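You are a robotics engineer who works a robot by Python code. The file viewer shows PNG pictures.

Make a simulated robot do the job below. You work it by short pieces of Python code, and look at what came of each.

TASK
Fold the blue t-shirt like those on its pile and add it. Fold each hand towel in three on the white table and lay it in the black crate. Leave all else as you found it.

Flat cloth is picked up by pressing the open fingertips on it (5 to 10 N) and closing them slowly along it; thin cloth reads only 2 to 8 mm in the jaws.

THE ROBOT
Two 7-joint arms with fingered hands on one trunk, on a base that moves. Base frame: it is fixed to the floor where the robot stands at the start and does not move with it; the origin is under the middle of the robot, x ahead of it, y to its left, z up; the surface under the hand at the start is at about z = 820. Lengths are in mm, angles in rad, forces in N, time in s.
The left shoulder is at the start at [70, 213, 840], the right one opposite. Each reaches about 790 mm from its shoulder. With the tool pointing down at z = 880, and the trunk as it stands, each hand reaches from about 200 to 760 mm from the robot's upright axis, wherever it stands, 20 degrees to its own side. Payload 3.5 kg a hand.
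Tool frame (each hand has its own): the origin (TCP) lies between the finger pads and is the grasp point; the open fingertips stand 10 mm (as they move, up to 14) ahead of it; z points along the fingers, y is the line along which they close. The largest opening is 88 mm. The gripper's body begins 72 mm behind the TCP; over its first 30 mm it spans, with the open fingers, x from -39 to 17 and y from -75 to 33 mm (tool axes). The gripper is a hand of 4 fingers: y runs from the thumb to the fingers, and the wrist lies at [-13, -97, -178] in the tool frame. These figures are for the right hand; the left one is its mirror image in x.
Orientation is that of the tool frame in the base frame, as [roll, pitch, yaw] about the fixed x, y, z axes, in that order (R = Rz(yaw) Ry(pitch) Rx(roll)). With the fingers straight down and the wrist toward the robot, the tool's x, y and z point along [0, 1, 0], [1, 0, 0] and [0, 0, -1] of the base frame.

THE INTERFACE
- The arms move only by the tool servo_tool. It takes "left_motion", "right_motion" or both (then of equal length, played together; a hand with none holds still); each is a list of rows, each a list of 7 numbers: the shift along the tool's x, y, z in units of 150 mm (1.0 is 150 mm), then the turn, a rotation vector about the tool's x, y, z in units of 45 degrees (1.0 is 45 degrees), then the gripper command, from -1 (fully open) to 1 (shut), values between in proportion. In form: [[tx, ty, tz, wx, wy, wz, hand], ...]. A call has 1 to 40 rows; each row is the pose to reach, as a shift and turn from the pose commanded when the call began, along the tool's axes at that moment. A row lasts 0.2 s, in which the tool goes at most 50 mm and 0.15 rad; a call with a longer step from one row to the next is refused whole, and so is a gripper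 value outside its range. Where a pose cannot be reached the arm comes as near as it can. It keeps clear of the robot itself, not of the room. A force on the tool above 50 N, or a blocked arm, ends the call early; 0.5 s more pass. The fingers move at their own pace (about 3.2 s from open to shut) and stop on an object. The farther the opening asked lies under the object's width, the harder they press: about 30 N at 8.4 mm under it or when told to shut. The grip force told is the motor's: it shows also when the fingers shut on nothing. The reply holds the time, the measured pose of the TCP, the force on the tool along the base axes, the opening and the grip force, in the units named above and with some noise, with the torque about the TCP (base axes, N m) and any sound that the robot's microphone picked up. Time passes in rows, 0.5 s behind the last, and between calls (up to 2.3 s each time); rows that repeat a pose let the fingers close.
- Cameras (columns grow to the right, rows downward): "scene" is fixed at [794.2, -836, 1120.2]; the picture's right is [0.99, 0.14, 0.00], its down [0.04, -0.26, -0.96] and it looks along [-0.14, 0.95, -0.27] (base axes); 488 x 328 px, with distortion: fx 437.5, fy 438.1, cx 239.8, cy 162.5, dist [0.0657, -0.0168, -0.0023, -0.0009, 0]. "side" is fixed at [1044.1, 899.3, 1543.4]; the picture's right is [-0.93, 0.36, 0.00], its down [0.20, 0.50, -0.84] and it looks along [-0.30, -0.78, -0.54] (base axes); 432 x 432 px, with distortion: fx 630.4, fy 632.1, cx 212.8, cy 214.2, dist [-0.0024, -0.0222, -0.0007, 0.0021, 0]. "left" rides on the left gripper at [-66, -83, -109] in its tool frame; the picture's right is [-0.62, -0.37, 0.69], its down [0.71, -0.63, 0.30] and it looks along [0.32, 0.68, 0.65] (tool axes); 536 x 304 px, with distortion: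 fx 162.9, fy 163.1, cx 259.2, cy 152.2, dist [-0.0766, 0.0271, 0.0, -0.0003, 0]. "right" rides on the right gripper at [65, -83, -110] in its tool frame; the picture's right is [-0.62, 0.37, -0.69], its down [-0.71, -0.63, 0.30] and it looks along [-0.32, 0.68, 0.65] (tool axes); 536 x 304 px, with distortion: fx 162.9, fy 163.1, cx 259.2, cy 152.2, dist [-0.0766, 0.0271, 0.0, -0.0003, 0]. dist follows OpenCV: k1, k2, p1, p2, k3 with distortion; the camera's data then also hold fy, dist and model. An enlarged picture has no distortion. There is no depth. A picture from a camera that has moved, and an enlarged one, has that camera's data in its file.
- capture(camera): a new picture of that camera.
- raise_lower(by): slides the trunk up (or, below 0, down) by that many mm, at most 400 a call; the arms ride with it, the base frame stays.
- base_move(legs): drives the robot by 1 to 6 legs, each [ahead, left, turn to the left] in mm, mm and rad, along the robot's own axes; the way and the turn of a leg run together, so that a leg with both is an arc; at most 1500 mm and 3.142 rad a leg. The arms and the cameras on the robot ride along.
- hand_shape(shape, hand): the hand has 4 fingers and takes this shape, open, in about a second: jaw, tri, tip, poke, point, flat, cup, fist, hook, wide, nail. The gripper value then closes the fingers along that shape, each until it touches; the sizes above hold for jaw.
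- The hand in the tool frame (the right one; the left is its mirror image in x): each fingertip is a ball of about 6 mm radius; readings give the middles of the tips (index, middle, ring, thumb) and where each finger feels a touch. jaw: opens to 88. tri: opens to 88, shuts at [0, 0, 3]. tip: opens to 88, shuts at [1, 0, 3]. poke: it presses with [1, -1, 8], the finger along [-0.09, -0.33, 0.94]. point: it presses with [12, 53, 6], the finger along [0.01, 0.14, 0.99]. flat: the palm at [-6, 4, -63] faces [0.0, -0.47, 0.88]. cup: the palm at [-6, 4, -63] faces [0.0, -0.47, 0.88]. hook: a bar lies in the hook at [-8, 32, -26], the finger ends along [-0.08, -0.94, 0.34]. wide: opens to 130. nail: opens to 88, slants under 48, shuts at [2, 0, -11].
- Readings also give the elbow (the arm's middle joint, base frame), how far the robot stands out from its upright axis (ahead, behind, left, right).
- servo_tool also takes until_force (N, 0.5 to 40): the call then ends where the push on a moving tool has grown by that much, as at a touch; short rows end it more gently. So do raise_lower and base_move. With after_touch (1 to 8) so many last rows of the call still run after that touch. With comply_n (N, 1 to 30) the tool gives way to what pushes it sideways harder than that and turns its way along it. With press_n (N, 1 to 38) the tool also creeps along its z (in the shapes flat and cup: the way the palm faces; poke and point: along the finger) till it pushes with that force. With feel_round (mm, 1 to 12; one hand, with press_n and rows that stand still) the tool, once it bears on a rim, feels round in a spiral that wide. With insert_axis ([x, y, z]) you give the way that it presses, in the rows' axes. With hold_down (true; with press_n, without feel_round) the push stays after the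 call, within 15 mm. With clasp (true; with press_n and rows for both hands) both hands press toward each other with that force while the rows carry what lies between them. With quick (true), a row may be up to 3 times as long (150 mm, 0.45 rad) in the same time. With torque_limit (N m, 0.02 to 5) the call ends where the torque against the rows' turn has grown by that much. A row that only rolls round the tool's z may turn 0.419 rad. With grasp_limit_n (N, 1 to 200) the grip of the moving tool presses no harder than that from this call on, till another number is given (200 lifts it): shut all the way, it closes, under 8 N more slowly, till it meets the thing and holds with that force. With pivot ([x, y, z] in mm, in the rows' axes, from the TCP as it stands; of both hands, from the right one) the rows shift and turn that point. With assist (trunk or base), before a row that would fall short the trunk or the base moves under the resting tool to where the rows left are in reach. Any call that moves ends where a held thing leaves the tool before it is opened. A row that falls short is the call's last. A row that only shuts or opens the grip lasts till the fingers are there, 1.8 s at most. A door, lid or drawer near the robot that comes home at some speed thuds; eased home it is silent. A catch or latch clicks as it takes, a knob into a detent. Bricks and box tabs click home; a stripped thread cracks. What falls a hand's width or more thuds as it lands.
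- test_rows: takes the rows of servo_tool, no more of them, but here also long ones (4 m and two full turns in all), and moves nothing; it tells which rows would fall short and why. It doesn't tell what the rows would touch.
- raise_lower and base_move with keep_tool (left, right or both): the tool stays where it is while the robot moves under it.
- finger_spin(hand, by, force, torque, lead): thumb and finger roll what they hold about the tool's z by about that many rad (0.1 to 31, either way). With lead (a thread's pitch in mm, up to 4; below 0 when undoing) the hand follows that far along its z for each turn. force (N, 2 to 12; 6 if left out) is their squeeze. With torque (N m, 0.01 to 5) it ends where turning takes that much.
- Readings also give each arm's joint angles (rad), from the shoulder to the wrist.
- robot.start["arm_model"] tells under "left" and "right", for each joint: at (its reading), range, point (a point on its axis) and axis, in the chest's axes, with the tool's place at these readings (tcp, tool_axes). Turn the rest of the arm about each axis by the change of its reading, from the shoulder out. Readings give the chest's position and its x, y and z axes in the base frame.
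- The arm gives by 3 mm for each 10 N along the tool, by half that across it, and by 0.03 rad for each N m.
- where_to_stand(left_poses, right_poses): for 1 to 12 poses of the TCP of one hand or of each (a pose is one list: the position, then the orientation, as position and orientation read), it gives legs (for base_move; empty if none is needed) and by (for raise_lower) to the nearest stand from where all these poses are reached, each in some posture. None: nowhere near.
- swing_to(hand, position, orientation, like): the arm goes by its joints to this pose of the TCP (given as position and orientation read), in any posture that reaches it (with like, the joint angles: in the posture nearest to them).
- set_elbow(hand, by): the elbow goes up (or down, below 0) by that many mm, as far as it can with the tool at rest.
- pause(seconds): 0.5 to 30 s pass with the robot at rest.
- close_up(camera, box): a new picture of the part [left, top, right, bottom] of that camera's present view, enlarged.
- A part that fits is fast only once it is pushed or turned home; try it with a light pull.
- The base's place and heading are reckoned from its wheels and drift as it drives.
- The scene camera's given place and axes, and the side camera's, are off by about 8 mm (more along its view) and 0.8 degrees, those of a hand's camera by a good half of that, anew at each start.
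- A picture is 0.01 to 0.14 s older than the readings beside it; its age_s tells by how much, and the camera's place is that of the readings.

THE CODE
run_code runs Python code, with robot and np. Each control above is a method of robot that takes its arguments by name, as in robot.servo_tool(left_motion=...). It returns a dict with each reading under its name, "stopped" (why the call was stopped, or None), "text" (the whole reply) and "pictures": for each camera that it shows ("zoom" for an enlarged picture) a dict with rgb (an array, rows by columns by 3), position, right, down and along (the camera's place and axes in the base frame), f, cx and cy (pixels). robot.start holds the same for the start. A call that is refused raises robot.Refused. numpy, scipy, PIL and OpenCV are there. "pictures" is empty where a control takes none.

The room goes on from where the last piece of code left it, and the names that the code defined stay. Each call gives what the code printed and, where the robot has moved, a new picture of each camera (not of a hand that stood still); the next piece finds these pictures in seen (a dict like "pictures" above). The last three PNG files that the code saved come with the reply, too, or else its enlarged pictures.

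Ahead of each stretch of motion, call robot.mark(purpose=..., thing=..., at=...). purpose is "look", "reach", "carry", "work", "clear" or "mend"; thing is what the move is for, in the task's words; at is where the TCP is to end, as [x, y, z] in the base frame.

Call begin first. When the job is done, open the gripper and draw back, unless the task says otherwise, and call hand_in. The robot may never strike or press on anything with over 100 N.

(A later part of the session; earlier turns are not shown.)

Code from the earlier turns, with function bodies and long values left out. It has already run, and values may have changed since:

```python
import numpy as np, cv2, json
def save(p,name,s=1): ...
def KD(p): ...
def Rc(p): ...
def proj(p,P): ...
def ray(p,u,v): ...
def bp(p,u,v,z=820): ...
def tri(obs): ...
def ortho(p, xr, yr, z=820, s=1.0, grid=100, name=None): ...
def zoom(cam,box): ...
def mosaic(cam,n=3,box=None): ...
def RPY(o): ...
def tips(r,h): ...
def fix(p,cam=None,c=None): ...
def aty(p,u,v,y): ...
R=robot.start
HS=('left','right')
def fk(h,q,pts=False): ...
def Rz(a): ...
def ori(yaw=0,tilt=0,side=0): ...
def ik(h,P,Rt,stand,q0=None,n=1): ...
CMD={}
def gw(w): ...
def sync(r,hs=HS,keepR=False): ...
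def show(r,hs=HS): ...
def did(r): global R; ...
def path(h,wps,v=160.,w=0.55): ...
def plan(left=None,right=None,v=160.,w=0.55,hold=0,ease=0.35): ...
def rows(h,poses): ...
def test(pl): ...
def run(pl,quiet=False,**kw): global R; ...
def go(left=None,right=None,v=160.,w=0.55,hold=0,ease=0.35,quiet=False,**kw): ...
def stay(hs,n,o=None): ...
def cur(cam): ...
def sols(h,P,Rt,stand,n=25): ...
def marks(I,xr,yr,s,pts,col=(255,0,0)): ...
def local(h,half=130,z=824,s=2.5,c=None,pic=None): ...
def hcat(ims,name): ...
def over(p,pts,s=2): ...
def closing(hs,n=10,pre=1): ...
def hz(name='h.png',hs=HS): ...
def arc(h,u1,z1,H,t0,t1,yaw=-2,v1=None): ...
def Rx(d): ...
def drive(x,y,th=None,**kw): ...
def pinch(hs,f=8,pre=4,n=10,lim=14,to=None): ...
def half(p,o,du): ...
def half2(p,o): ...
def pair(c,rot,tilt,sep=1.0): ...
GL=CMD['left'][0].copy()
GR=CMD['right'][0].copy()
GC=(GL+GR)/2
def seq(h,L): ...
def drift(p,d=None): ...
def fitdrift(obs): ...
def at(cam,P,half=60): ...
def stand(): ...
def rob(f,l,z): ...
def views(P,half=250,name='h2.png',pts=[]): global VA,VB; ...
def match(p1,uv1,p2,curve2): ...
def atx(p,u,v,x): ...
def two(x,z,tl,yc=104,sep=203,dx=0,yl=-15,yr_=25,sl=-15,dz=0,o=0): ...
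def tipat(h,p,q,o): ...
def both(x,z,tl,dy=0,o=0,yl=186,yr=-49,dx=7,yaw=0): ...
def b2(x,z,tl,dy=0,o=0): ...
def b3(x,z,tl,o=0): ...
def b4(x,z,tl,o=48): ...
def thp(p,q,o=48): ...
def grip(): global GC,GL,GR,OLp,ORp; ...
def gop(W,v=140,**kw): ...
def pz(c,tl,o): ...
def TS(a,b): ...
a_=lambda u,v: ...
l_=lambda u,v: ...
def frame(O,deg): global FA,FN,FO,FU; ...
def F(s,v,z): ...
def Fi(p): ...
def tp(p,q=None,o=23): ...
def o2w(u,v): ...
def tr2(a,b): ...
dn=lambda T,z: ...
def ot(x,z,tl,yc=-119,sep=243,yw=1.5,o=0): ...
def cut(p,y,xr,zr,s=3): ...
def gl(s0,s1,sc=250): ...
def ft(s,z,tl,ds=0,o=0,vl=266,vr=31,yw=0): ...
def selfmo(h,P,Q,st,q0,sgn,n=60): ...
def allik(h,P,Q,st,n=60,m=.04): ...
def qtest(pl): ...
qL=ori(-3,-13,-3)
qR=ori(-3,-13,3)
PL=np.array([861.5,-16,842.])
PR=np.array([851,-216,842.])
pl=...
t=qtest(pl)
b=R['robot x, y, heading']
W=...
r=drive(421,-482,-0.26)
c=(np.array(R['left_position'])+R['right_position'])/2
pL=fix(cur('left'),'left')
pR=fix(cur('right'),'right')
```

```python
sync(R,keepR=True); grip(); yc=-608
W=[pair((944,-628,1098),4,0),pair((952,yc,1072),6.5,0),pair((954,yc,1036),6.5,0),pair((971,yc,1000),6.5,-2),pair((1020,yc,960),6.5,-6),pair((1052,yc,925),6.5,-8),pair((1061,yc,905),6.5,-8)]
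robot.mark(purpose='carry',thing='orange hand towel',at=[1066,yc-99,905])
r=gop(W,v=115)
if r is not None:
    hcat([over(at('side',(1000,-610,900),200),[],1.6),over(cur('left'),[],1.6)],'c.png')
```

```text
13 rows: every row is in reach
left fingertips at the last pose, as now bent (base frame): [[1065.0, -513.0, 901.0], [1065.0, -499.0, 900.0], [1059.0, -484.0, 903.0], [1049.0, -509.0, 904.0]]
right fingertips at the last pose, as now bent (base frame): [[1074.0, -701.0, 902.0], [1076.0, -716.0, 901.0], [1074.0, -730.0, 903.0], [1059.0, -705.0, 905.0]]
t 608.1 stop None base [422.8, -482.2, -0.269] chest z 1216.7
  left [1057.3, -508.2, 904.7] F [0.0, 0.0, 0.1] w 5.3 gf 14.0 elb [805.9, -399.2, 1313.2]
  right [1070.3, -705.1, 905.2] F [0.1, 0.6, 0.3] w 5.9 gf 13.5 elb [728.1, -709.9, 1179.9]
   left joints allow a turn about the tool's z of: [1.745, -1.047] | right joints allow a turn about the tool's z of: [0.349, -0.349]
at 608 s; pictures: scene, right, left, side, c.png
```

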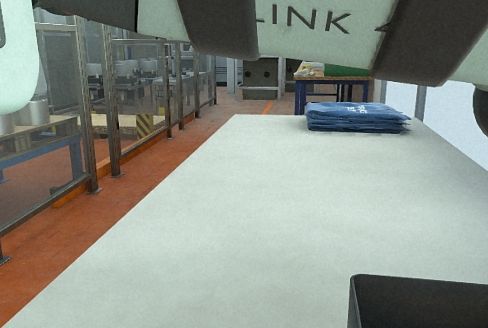

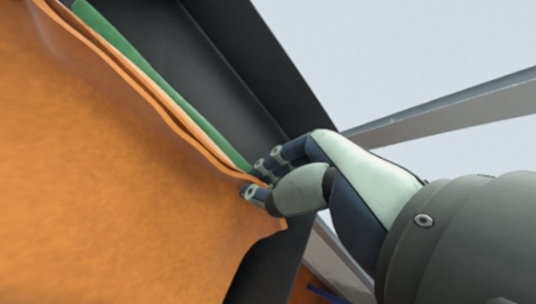

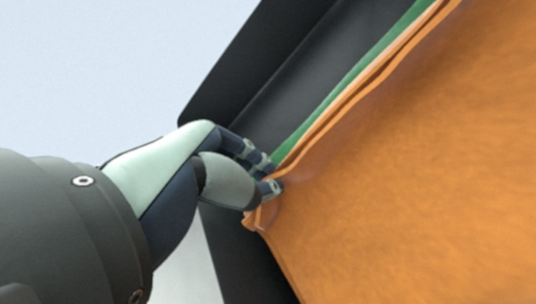

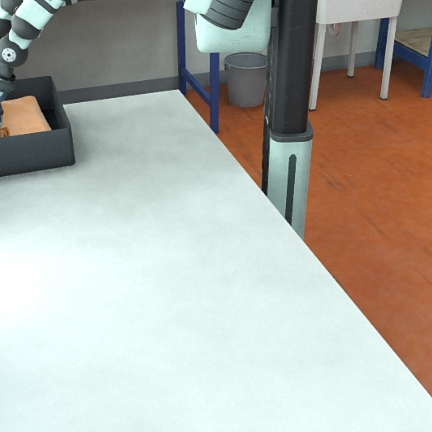

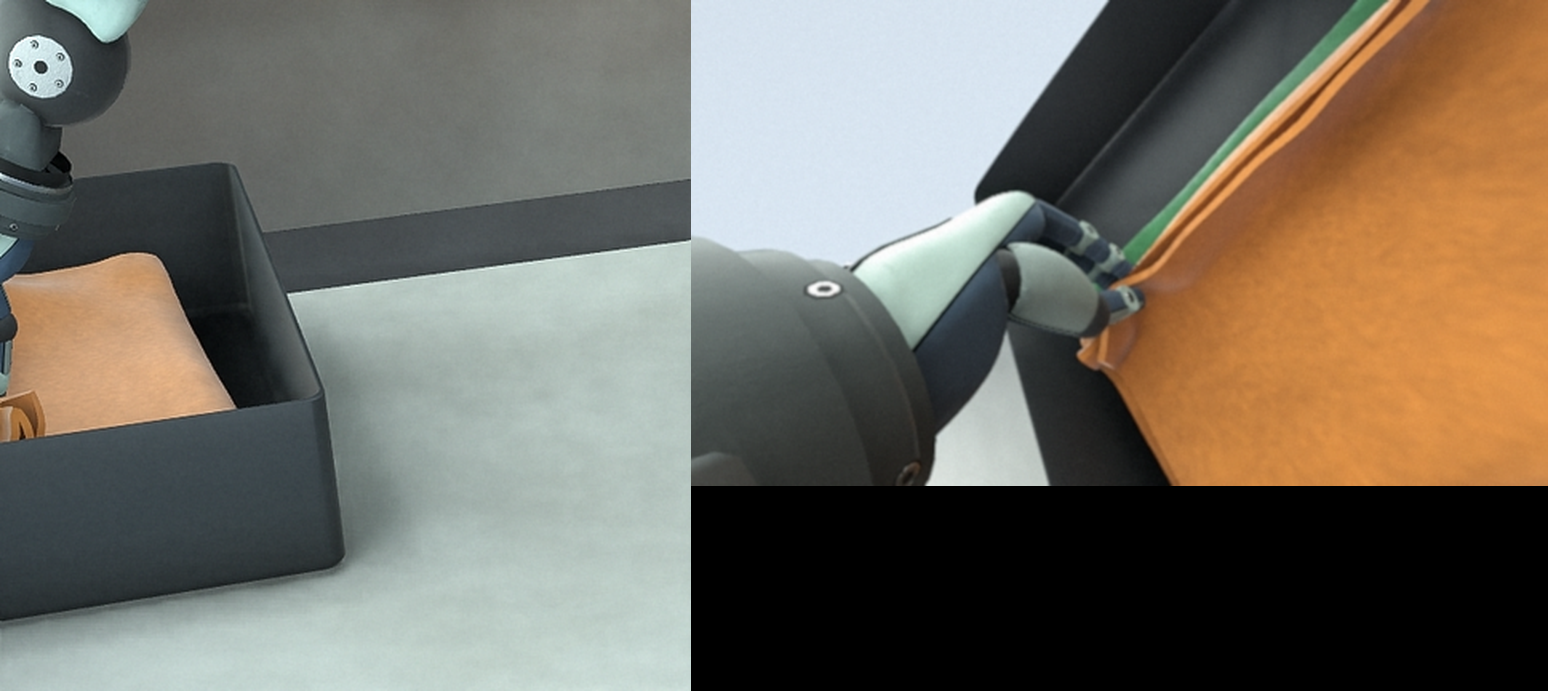

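```python
robot.mark(purpose='clear',thing='orange hand towel',at=[1050,-705,1030])
for k in (0.9,0.65,0.4):
    S={}
    for h in HS:
        p,q=CMD[h]; L=[]
        for i,o in enumerate([11,16,21,26,31,36,40]):
            L.append((p+np.array([1,0,0])*(o-6)/2*k+[0,0,2.4*(i+1)],q,o))
        p1=L[-1][0]
        for d in ([3,0,10],[3,0,32],[-4,0,62],[-16,0,88],[-24,0,103],[-26,0,107]): L.append((p1+d,q,40))
        S[h]=seq(h,L)
    t=qtest(S); print(k,t[:120])
    if 'every row' in t: run(S); break
pL=fix(cur('left'),'left'); pR=fix(cur('right'),'right')
hcat([ortho(p,(870,1210),(-810,-410),z=888,s=1.9,grid=50) for p in (pL,pR)],'o.png')
hcat([over(at('side',(1000,-620,900),200),[],1.6)],'c.png')
```

```text
0.9 every row is in reach
left fingertips at the last pose, as now bent (base frame): [[1054.0, -513.0, 1025.0], [1054.0, -4
t 611.8 stop None base [422.8, -482.2, -0.269] chest z 1215.9
  left [1046.6, -508.4, 1028.8] F [0.0, 0.0, -0.1] w 38.9 gf 0.0 elb [764.2, -382.1, 1397.0]
  right [1056.3, -706.3, 1029.2] F [0.2, 0.3, 0.3] w 40.0 gf 0.1 elb [710.0, -757.9, 1311.1]
   left joints allow a turn about the tool's z of: [1.92, -0.873] | right joints allow a turn about the tool's z of: [0.698, -0.698]
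at 612 s; pictures: scene, right, left, side, o.png, c.png
```

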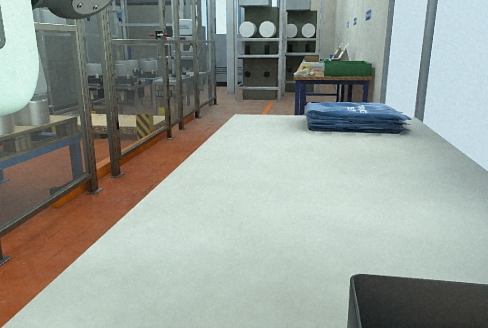

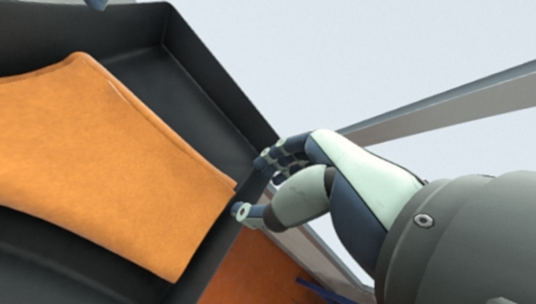

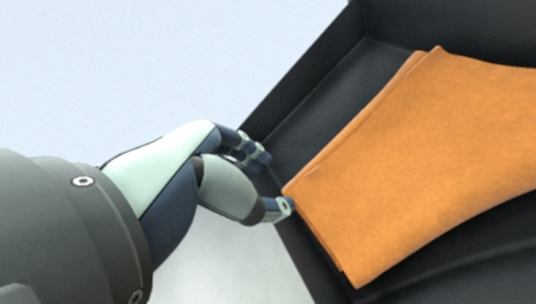

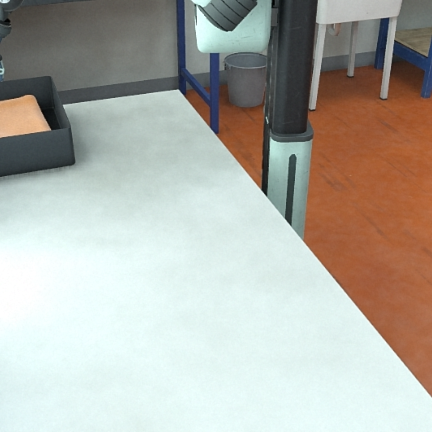

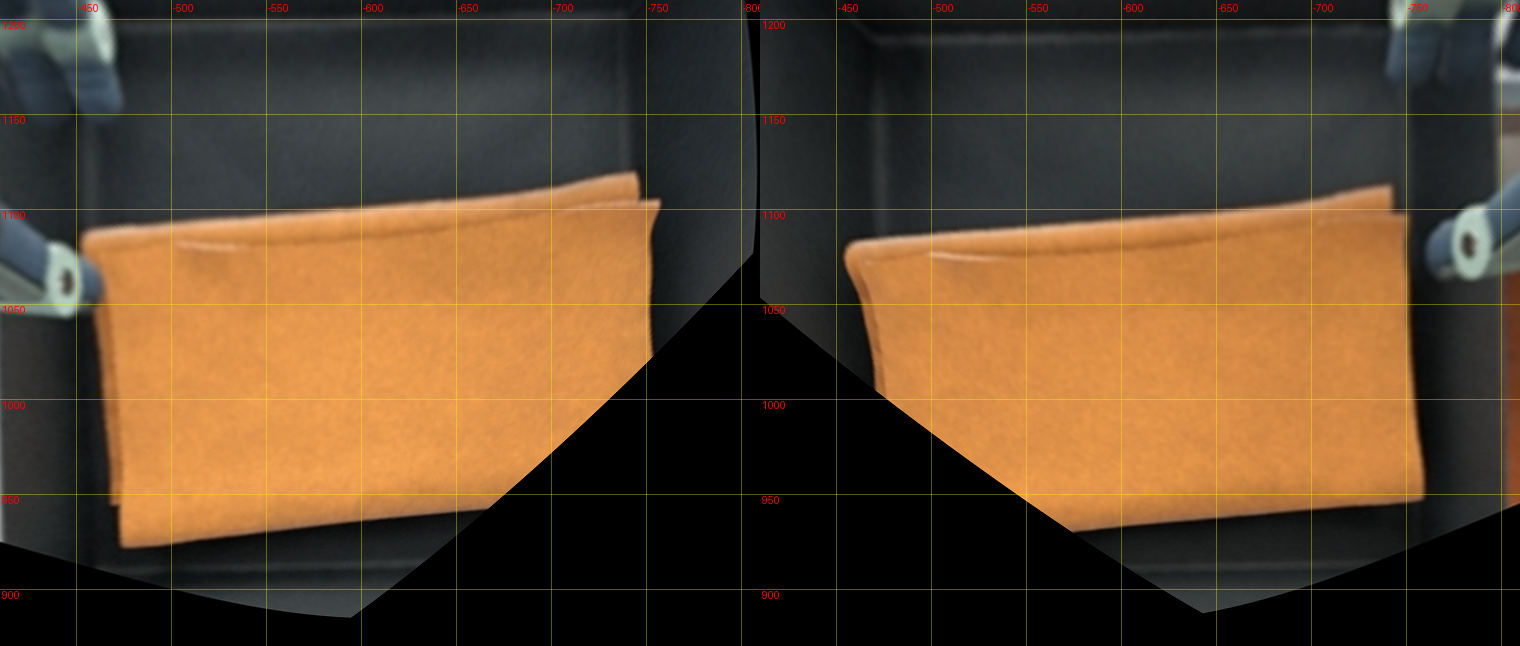

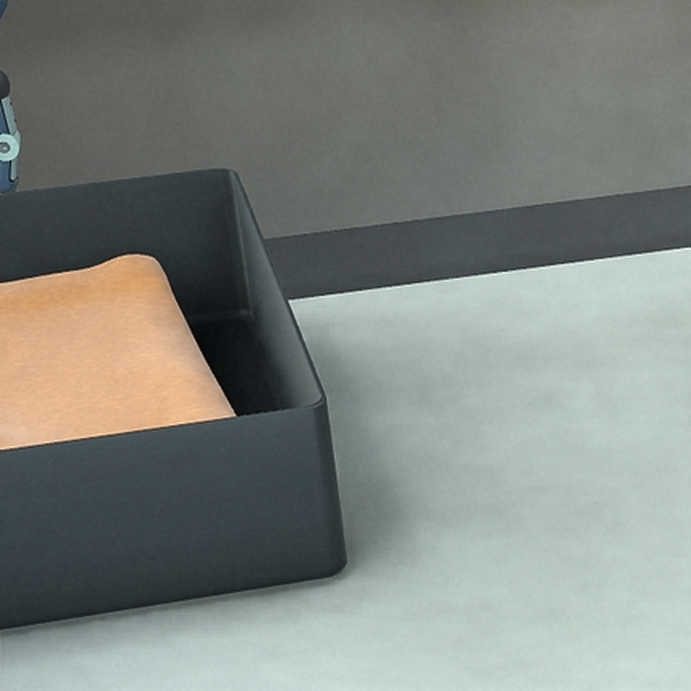

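```python
robot.mark(purpose='clear',thing='orange hand towel',at=[860,-700,1085])
pl=plan(left=[([850,-480,1085],ori(-5,-5,-3),88)],right=[([860,-700,1085],ori(-5,-5,3),88)],v=110,hold=1)
t=qtest(pl); print(t[:200])
if 'every row' in t: run(pl)
hcat([over(zoom('scene',[290,85,430,150]),[],1.6),over(zoom('side',[0,60,110,190]),[],1.5)],'c.png')
hcat([over(fix(mosaic('left',2),'left'),[],0.8),over(fix(mosaic('right',2),'right'),[],0.8)],'d.png')
```

```text
every row is in reach
left fingertips at the last pose, as now bent (base frame): [[876.0, -486.0, 1080.0], [877.0, -472.0, 1079.0], [878.0, -458.0, 1081.0], [825.0, -475.0, 1085.0]]
right fingertips 
t 615.2 stop None base [422.8, -482.2, -0.269] chest z 1216.2
  left [851.3, -479.4, 1085.0] F [0.1, 0.0, 0.1] w 88.0 gf 0.0 elb [636.9, -323.9, 1496.9]
  right [860.8, -698.7, 1085.7] F [0.3, 0.3, 0.4] w 87.8 gf 0.1 elb [586.0, -850.2, 1426.0]
   left joints allow a turn about the tool's z of: [3.84, -1.047] | right joints allow a turn about the tool's z of: [1.571, -3.84]
at 615 s; pictures: scene, right, left, side, c.png, d.png
```

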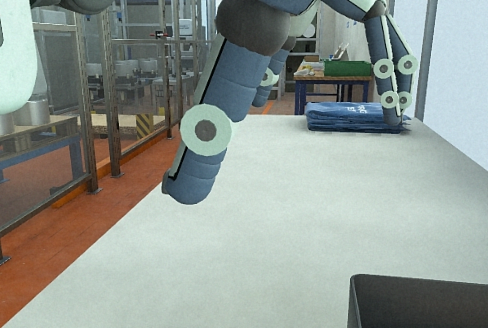

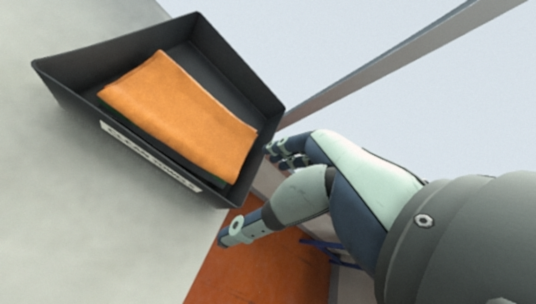

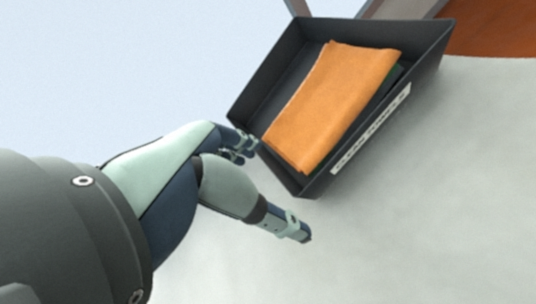

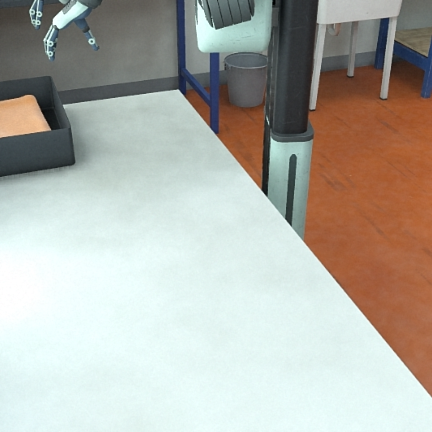

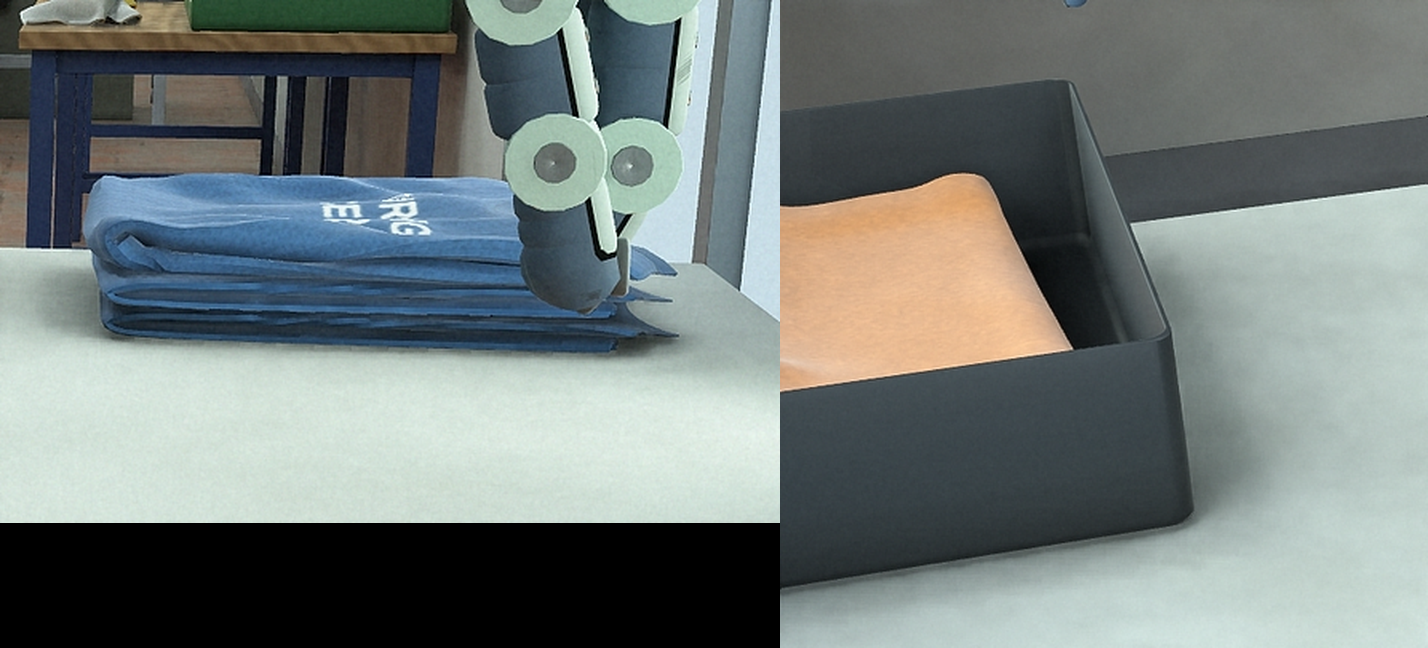

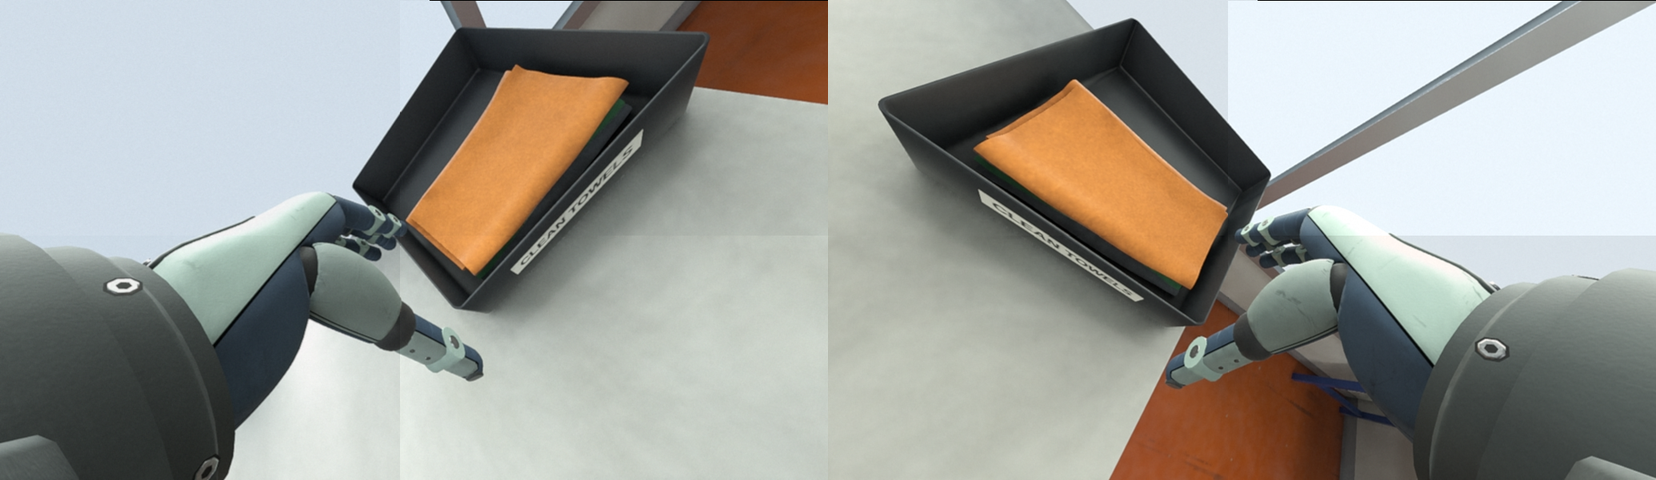

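Request:
hand_in()

```text
Handed in.
```

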